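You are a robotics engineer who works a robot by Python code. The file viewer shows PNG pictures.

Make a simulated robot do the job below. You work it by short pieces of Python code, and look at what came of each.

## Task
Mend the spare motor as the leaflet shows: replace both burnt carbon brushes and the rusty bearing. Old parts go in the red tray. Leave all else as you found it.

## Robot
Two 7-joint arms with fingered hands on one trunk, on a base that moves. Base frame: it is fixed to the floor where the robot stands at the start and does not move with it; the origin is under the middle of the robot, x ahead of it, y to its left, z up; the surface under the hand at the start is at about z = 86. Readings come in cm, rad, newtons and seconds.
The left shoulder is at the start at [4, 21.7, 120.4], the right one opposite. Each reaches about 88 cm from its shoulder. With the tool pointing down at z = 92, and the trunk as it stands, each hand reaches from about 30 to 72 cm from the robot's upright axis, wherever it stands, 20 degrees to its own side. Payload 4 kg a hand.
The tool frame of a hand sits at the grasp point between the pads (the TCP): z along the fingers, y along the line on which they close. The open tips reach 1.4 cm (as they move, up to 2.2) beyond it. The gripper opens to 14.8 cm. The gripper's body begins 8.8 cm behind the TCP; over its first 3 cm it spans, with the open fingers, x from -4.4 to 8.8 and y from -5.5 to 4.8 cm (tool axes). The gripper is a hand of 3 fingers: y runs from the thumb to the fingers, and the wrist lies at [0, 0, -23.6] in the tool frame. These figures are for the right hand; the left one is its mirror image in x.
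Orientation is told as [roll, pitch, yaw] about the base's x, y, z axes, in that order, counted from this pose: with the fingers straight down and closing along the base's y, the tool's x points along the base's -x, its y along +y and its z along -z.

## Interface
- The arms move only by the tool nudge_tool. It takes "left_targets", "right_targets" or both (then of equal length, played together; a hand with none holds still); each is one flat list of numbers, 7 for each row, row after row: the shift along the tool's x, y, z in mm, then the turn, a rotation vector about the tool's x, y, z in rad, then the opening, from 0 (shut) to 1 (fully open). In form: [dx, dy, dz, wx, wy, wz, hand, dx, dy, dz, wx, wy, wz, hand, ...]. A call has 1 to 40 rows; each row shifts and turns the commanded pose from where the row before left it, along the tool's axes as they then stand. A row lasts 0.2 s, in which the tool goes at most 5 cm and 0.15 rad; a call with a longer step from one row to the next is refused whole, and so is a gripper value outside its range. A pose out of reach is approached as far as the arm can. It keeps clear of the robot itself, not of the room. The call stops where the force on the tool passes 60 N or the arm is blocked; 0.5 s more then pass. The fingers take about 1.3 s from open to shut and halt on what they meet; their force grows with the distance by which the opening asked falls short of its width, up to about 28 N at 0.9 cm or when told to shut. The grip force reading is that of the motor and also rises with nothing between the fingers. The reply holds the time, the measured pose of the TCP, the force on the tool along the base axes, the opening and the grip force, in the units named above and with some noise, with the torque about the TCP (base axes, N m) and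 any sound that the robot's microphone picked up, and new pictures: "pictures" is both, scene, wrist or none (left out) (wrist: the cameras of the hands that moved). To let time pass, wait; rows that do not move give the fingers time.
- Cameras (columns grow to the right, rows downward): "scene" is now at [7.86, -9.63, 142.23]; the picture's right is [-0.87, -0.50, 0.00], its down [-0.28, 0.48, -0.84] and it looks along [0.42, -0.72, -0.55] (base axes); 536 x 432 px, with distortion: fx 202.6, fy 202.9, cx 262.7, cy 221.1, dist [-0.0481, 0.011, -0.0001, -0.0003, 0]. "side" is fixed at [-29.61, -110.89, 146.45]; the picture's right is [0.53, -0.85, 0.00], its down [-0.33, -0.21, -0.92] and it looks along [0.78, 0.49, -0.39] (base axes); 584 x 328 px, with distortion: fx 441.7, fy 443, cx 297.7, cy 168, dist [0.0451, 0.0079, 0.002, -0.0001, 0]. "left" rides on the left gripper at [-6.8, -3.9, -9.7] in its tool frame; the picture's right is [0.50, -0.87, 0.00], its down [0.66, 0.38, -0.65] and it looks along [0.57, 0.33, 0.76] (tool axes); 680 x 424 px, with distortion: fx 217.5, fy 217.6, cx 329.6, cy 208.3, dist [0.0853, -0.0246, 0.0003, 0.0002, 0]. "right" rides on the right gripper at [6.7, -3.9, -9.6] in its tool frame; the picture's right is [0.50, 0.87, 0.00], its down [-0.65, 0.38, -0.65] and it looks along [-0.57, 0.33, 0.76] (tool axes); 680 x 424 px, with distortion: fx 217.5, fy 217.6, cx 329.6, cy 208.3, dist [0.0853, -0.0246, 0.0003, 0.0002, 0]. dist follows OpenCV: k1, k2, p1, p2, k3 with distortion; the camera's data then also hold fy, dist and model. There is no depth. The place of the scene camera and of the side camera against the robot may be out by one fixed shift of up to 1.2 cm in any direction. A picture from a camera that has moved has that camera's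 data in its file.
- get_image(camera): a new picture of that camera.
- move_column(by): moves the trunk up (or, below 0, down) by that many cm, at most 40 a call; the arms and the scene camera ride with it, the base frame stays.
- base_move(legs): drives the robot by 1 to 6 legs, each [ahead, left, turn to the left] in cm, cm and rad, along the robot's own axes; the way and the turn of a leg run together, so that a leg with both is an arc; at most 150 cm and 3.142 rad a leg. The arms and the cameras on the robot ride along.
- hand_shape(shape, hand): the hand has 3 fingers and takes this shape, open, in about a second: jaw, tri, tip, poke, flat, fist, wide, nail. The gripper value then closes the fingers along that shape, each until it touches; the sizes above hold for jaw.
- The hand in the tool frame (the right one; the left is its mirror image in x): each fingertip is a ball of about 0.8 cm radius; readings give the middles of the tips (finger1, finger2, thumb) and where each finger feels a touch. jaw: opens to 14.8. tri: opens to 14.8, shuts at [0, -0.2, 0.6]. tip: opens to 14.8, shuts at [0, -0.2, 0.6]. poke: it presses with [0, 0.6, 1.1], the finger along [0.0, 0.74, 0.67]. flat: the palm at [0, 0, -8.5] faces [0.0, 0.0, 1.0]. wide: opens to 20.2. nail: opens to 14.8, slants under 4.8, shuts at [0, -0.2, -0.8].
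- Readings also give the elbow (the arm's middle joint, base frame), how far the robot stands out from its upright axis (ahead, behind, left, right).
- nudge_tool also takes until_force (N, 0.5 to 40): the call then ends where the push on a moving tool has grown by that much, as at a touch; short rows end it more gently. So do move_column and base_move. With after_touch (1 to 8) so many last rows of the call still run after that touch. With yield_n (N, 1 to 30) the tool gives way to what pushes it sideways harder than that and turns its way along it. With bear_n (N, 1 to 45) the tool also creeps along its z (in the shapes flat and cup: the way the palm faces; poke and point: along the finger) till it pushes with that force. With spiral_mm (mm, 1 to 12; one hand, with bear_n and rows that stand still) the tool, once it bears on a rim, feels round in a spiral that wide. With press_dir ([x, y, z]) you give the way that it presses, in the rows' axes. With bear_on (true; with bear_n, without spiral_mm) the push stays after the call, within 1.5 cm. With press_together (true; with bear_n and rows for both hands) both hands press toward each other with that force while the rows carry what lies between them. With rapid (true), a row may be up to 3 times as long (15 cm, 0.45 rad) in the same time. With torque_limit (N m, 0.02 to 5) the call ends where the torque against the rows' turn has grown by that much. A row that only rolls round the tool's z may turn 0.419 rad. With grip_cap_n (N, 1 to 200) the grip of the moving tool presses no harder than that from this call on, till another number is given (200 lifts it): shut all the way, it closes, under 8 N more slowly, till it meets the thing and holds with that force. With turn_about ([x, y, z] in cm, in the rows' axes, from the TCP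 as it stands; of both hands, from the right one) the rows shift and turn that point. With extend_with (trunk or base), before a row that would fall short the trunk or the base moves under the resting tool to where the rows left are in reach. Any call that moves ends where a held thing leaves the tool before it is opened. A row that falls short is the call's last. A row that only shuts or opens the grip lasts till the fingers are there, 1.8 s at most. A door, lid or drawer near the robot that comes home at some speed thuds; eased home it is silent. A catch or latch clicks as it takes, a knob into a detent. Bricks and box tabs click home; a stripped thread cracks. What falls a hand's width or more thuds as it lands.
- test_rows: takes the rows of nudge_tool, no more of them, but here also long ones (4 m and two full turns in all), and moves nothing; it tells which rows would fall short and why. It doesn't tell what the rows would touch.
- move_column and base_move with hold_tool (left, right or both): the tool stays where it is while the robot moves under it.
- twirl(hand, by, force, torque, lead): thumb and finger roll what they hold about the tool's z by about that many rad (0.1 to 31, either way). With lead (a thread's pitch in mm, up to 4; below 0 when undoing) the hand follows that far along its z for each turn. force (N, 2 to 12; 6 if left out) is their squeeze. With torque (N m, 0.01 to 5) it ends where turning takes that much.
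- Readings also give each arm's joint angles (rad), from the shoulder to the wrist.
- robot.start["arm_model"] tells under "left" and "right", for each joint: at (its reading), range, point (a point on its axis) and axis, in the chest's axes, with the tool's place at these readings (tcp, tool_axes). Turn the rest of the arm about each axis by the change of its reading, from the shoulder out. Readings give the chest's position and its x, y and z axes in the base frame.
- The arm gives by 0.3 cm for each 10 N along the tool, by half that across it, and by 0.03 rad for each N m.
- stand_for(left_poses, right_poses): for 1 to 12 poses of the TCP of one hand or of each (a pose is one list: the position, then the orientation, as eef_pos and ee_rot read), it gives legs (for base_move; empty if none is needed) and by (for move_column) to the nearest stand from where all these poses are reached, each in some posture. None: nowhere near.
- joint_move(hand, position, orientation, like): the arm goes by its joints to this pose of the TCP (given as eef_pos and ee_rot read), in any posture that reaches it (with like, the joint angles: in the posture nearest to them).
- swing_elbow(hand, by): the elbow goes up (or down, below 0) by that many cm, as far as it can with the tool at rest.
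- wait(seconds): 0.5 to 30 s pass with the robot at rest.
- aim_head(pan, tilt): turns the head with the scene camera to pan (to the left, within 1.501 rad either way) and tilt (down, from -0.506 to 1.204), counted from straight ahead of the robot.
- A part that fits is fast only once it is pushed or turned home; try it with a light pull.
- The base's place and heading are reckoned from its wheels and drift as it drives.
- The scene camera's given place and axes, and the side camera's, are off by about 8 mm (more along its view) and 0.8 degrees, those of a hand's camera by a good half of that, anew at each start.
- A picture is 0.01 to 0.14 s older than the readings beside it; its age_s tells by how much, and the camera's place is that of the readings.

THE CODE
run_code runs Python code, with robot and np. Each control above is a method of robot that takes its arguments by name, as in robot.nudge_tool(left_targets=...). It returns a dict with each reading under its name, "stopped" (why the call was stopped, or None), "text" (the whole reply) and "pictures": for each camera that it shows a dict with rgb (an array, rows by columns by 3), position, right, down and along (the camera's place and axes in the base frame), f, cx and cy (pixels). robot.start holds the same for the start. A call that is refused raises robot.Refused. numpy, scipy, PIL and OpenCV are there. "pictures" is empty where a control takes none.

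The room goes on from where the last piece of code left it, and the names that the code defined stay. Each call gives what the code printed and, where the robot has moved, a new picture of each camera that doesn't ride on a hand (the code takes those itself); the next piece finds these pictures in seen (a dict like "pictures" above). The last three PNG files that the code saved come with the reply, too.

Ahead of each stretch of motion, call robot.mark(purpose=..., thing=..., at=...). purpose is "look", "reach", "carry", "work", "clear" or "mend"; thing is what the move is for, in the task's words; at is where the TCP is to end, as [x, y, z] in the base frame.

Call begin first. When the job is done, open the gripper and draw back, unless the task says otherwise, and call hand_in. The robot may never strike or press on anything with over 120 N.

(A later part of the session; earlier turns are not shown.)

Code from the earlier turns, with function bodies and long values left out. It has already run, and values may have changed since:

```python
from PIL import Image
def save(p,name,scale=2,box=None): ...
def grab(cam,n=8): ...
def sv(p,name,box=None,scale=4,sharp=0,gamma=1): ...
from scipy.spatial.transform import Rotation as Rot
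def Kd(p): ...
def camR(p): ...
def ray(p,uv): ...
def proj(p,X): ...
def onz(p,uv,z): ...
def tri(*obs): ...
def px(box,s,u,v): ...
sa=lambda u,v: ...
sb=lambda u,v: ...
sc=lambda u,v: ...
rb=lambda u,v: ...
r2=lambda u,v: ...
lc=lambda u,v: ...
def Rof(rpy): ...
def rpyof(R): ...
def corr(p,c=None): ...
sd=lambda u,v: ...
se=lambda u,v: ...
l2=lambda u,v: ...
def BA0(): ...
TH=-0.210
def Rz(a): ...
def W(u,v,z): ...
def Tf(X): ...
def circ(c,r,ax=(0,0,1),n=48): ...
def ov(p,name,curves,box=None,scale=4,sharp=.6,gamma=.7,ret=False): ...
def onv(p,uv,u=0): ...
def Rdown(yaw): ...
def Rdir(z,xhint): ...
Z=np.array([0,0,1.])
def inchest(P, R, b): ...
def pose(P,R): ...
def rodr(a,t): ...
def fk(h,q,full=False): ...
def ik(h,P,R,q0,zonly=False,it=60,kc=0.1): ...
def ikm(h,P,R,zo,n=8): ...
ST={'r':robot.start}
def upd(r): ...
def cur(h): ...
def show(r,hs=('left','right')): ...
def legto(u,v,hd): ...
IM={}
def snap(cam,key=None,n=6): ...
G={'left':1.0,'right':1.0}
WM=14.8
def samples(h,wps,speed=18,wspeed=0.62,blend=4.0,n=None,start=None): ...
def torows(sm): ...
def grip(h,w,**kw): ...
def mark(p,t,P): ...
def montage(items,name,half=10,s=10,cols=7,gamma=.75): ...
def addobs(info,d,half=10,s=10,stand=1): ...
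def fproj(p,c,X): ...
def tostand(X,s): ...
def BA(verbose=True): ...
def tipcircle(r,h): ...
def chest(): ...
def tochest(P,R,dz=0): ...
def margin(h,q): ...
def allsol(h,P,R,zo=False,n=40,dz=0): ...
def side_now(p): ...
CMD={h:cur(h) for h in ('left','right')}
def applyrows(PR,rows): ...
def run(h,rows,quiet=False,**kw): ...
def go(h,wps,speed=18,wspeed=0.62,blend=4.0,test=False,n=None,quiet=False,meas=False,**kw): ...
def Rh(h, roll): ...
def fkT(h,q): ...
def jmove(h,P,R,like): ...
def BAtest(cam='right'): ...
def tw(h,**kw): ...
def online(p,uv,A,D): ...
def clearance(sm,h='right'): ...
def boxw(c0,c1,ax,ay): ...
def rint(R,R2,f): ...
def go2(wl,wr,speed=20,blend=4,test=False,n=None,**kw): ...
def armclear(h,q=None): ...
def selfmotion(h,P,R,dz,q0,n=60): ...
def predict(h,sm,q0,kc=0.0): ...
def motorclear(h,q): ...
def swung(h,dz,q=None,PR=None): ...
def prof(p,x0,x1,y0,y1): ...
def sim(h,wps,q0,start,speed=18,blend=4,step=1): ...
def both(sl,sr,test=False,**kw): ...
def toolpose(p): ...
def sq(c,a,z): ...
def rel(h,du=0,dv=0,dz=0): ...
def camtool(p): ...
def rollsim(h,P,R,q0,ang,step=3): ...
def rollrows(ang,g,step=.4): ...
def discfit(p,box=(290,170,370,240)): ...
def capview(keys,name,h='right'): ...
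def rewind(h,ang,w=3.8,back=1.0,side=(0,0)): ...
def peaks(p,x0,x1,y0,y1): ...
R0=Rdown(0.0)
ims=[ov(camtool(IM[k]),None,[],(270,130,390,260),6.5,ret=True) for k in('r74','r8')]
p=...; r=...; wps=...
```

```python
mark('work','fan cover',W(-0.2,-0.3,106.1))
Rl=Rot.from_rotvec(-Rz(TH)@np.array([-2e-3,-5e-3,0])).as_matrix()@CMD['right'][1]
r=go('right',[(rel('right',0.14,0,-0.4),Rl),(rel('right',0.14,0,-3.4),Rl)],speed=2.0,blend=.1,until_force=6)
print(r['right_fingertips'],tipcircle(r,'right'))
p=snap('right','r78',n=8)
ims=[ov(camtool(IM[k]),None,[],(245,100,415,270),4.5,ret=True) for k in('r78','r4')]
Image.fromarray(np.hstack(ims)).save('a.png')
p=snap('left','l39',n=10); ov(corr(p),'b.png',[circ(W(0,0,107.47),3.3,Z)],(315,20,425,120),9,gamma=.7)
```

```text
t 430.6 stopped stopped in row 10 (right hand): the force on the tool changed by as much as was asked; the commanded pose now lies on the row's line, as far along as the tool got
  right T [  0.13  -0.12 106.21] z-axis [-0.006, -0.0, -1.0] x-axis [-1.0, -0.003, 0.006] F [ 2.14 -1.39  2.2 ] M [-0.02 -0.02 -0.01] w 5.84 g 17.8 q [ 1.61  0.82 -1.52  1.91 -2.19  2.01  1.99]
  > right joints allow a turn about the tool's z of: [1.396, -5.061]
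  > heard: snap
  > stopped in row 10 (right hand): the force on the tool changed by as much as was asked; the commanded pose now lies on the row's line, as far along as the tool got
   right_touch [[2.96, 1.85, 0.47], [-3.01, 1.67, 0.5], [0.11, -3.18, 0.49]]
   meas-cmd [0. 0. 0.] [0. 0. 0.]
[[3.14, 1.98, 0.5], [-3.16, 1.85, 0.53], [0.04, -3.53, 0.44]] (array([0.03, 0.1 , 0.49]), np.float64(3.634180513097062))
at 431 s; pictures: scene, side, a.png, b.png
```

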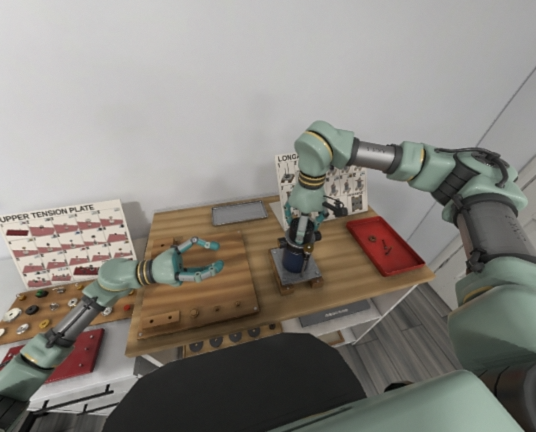

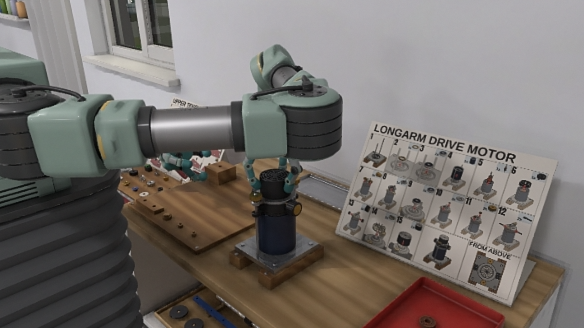

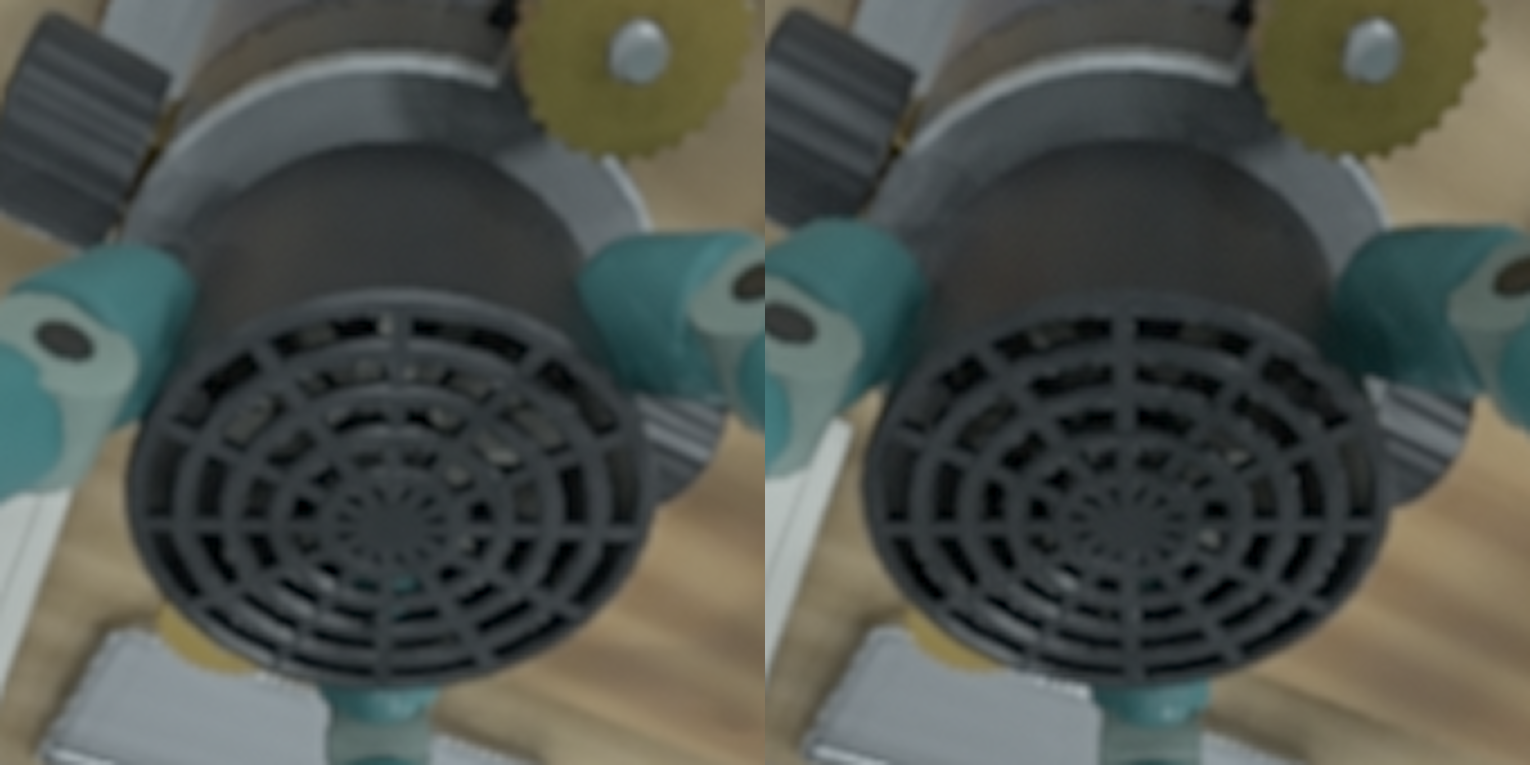

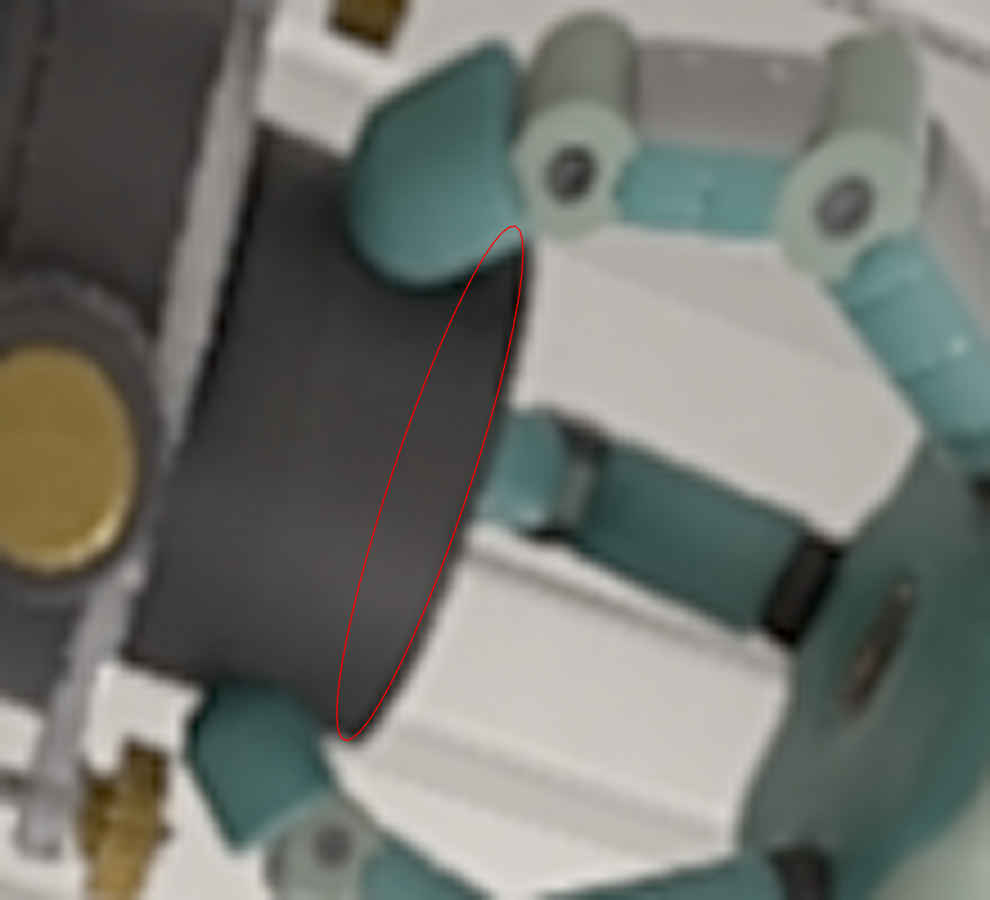

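```python
mark('clear','fan cover',W(-10,-14,120))
r=run('right',[0,0,-0.5,0,0,0,8.4/WM],quiet=True)
r=go('right',[(W(0.2,0.1,114.05),R0)],speed=12)
p=snap('right','r79',n=8)
ims=[ov(camtool(IM[k]),None,[],(260,80,400,220),6,ret=True,gamma=.6) for k in('r79','r2')]
Image.fromarray(np.hstack(ims)).save('a.png')
sv(p,'b.png',None,2,gamma=.8)
```

```text
t 433.3 stopped None
  right T [  0.11   0.18 113.86] z-axis [-0.0, -0.002, -1.0] x-axis [-1.0, 0.007, 0.0] F [-0.59 -0.13 -0.1 ] M [ 0.02 -0.03 -0.05] w 8.39 g 0.1 q [ 1.78  0.79 -1.5   1.86 -2.12  2.15  1.92]
  > right joints allow a turn about the tool's z of: [1.571, -5.061]
   meas-cmd [-0.09  0.08 -0.19] [-2.    0.01 -7.  ]
at 433 s; pictures: scene, side, a.png, b.png
```

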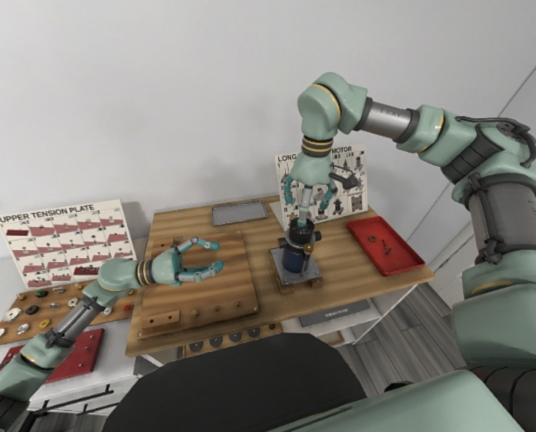

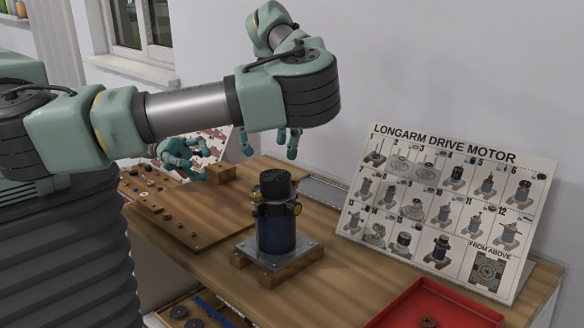

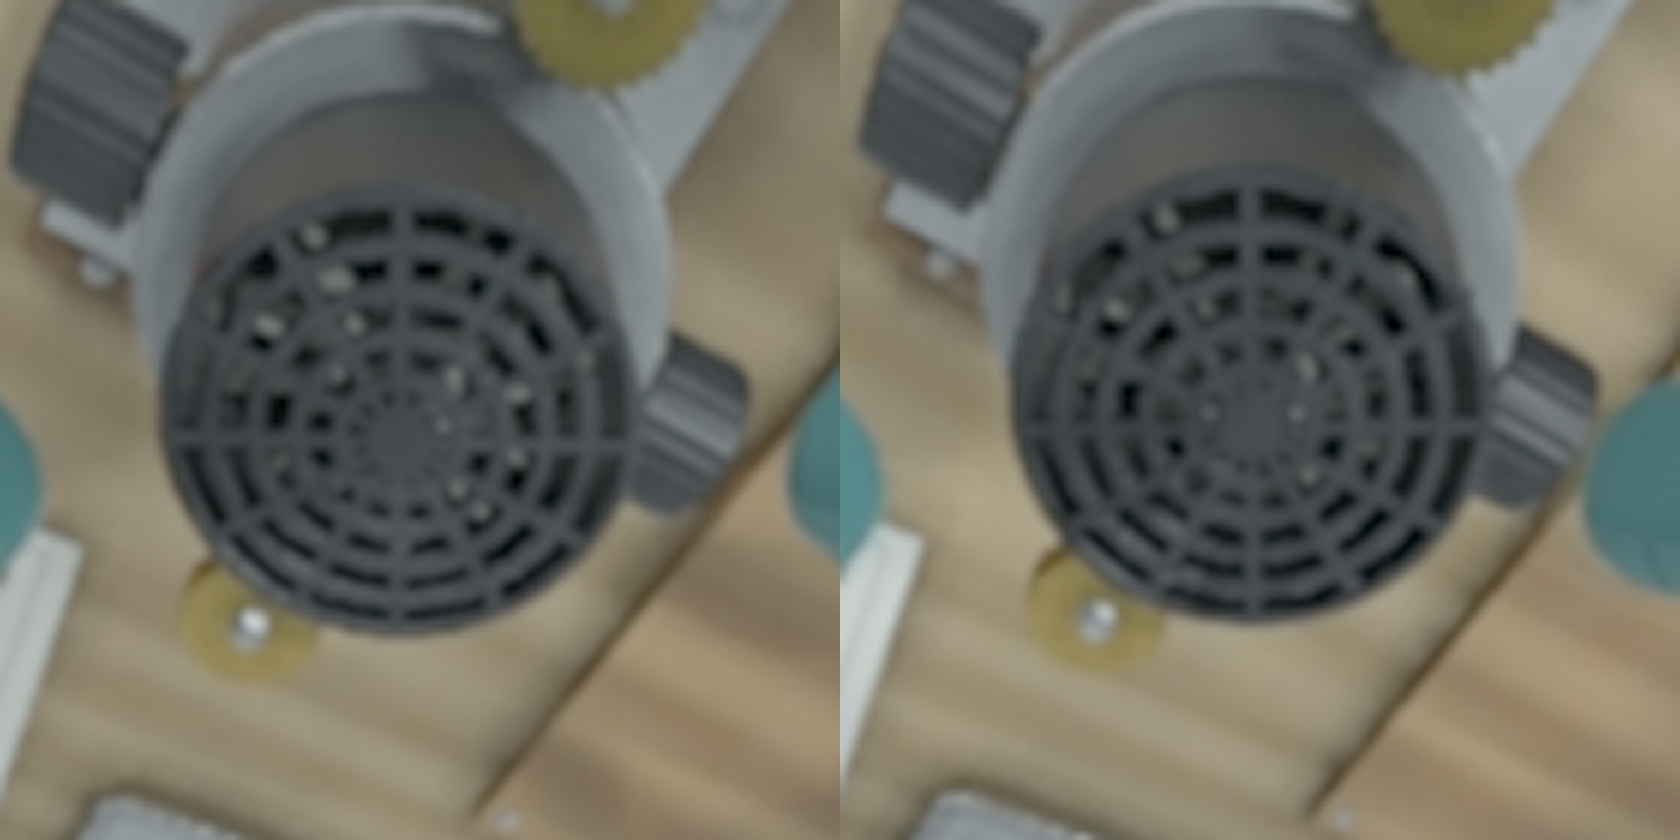

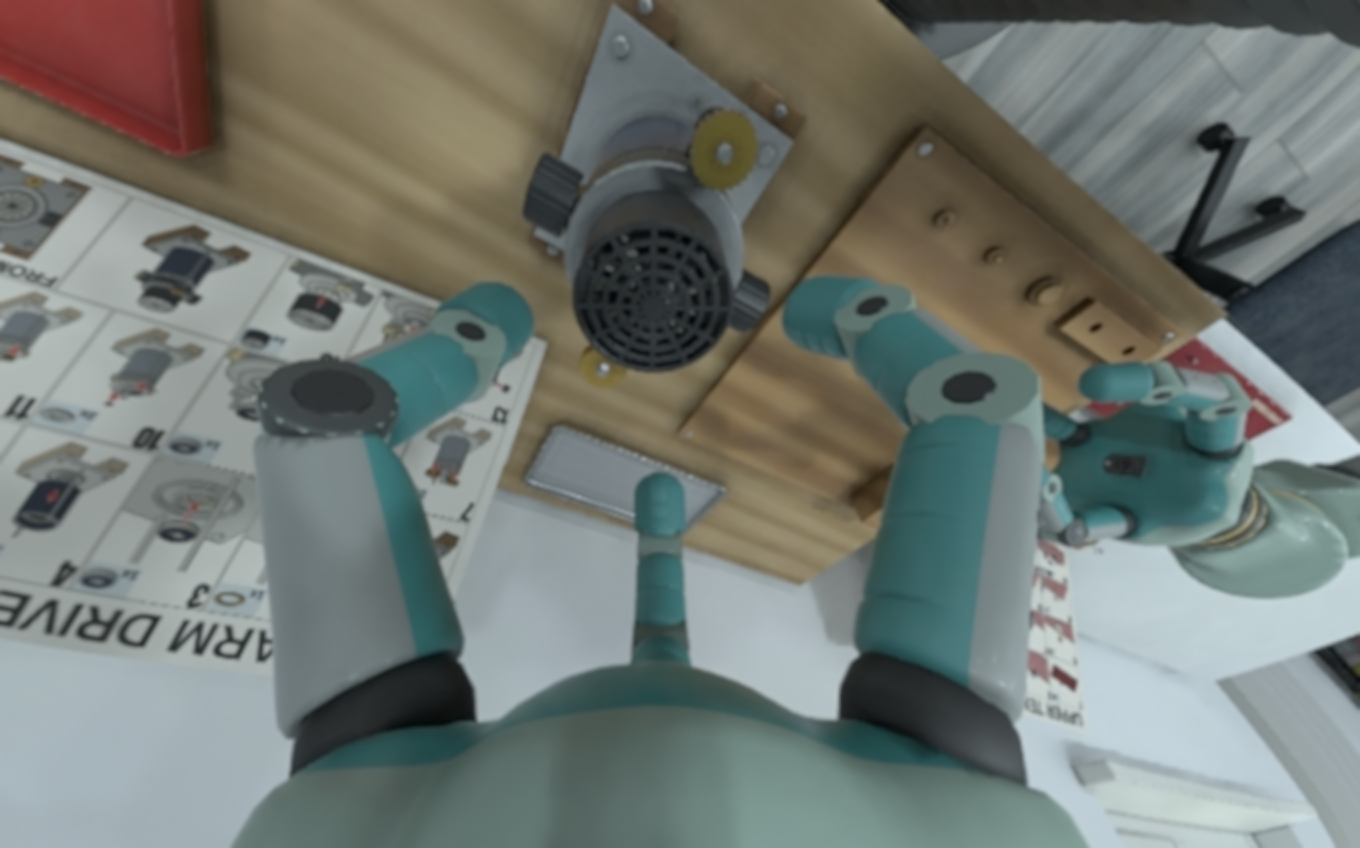

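```python
mark('clear','spare motor',W(-9,-16,120))
wl=[(W(-8,31,109),None,WM)]; wr=[(W(-9,-16,120),R0,WM)]
t,a,b=go2(wl,wr,speed=16,test=True)
if 'every row is in reach' in t: r=go2(wl,wr,speed=16)
s=snap('side','s80',n=10); c=snap('scene','c80',n=10)
sv(s,'a.png',(200,140,584,328),4,sharp=.5,gamma=.9)
sv(c,'b.png',(250,190,440,310),8,sharp=.6,gamma=.9)
p=snap('right','r80'); sv(p,'c.png',None,2,gamma=.8)
```

```text
8 every row is in reach
left fingertips at the last pose, as now bent (base frame): [[39.7, -29.6, 106.0], [36.3, -28.8, 109.8], [41.2, -29.9, 110.9]]
right fingertips at the last pose, as now bent (base frame): [[24.6, -71.4, 119.2], [33.0, -73.2, 119.3], [27.2, -79.6, 119.3]]
t 435.5 stopped None
  left T [ -8.09  31.44 108.77] z-axis [-0.004, -1.0, 0.01] x-axis [-0.678, 0.009, 0.735] F [-0.26  0.25 -0.2 ] M [-0.03 -0.02  0.01] w 14.41 g 0.0 q [ 0.43  0.88 -0.62  2.01 -1.02  1.   -0.77]
  right T [ -9.31 -15.87 119.92] z-axis [0.002, -0.001, -1.0] x-axis [-1.0, 0.007, -0.002] F [-1.63  0.47 -0.3 ] M [-0.01  0.03  0.01] w 14.76 g 0.0 q [ 2.1   1.24 -1.64  1.98 -2.17  2.43  1.44]
  > left joints allow a turn about the tool's z of: [2.269, -5.236]
  > right joints allow a turn about the tool's z of: [1.745, -4.538]
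   meas-cmd left [-0.09  0.44 -0.23]
   meas-cmd right [-0.31  0.13 -0.08]
at 435 s; pictures: scene, side, a.png, b.png, c.png
```

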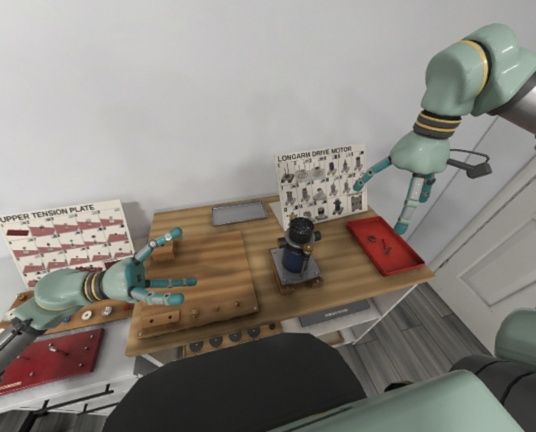

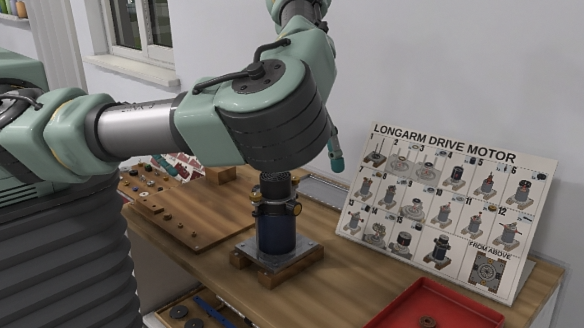

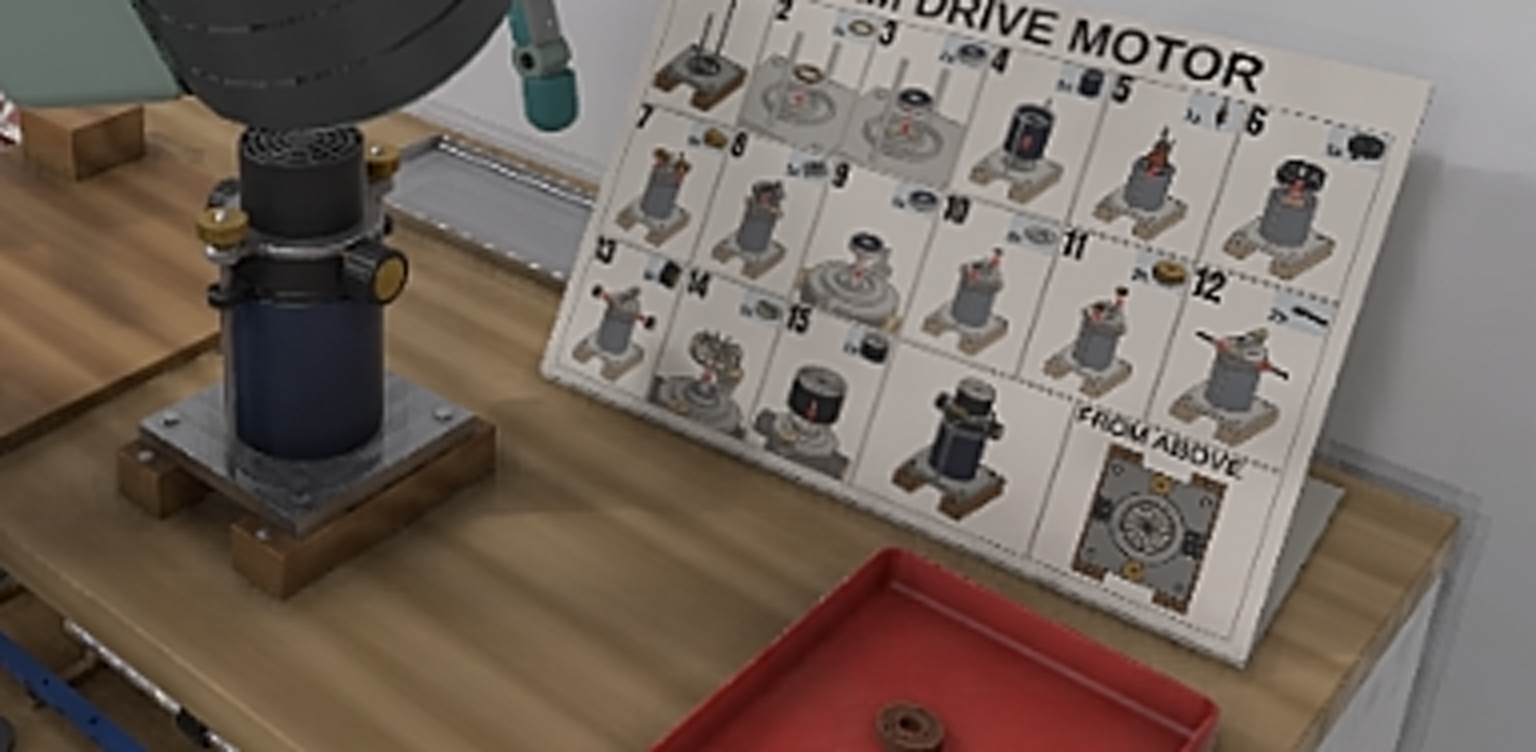

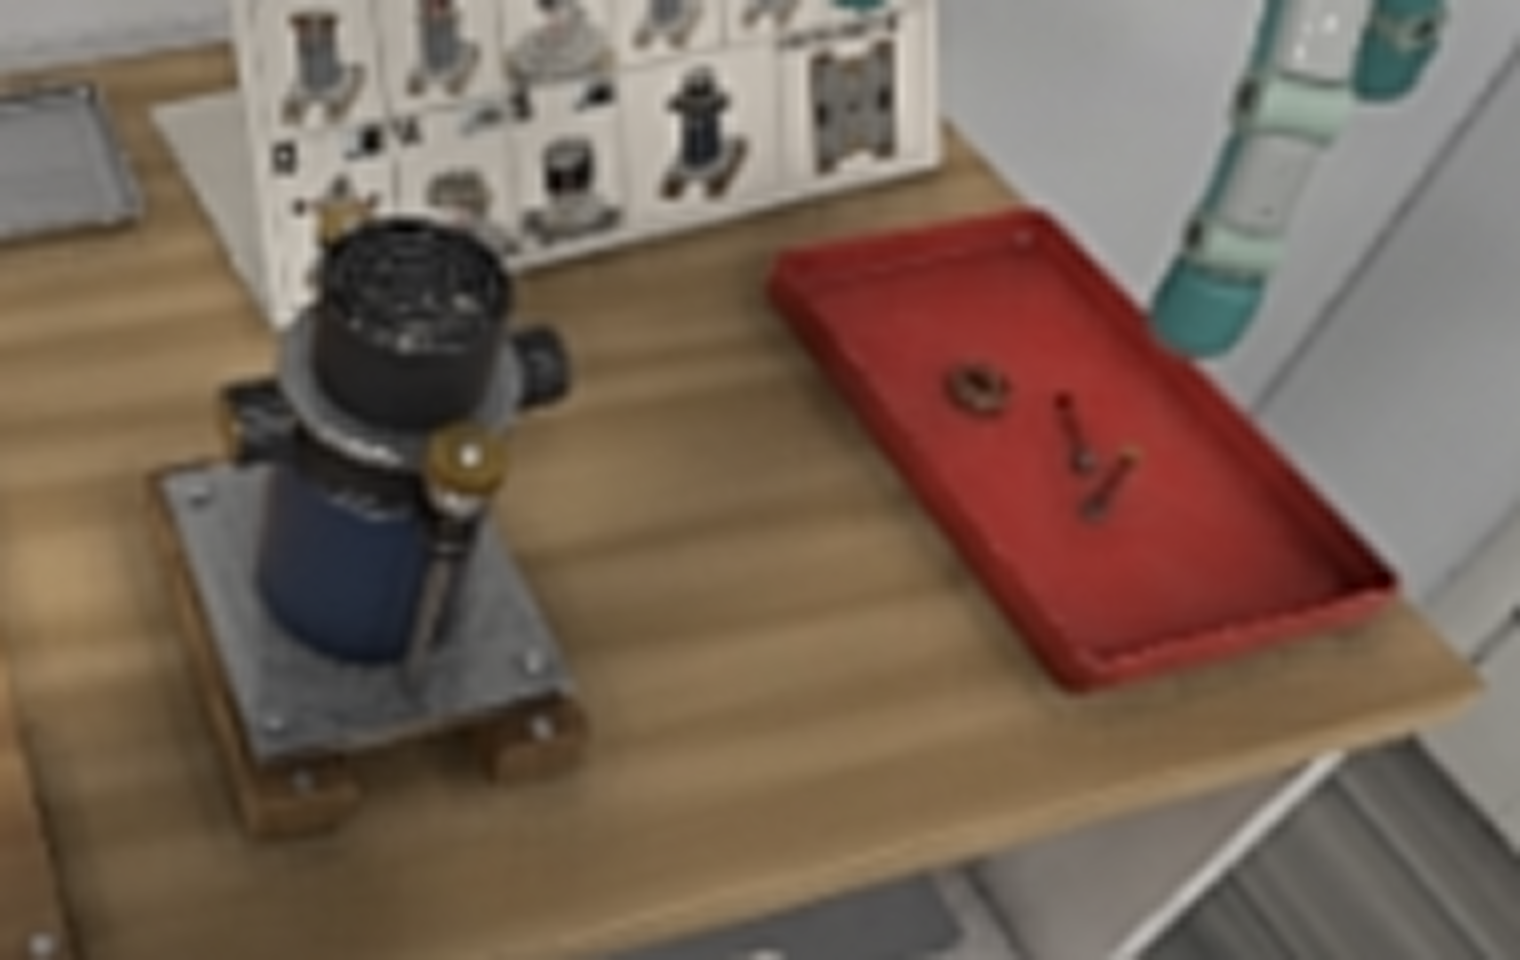

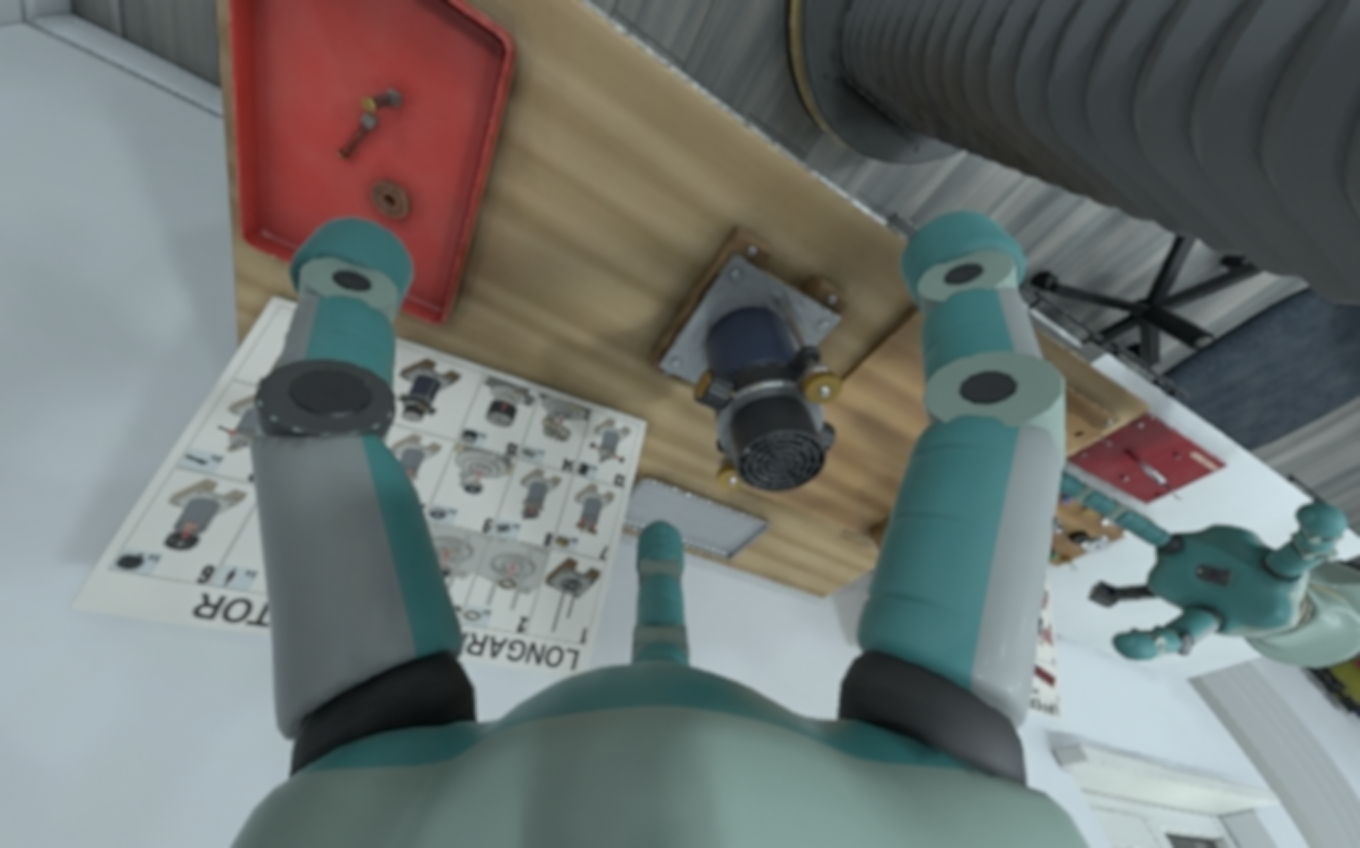

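Request:
hand_in()

```text
Handed in.
```

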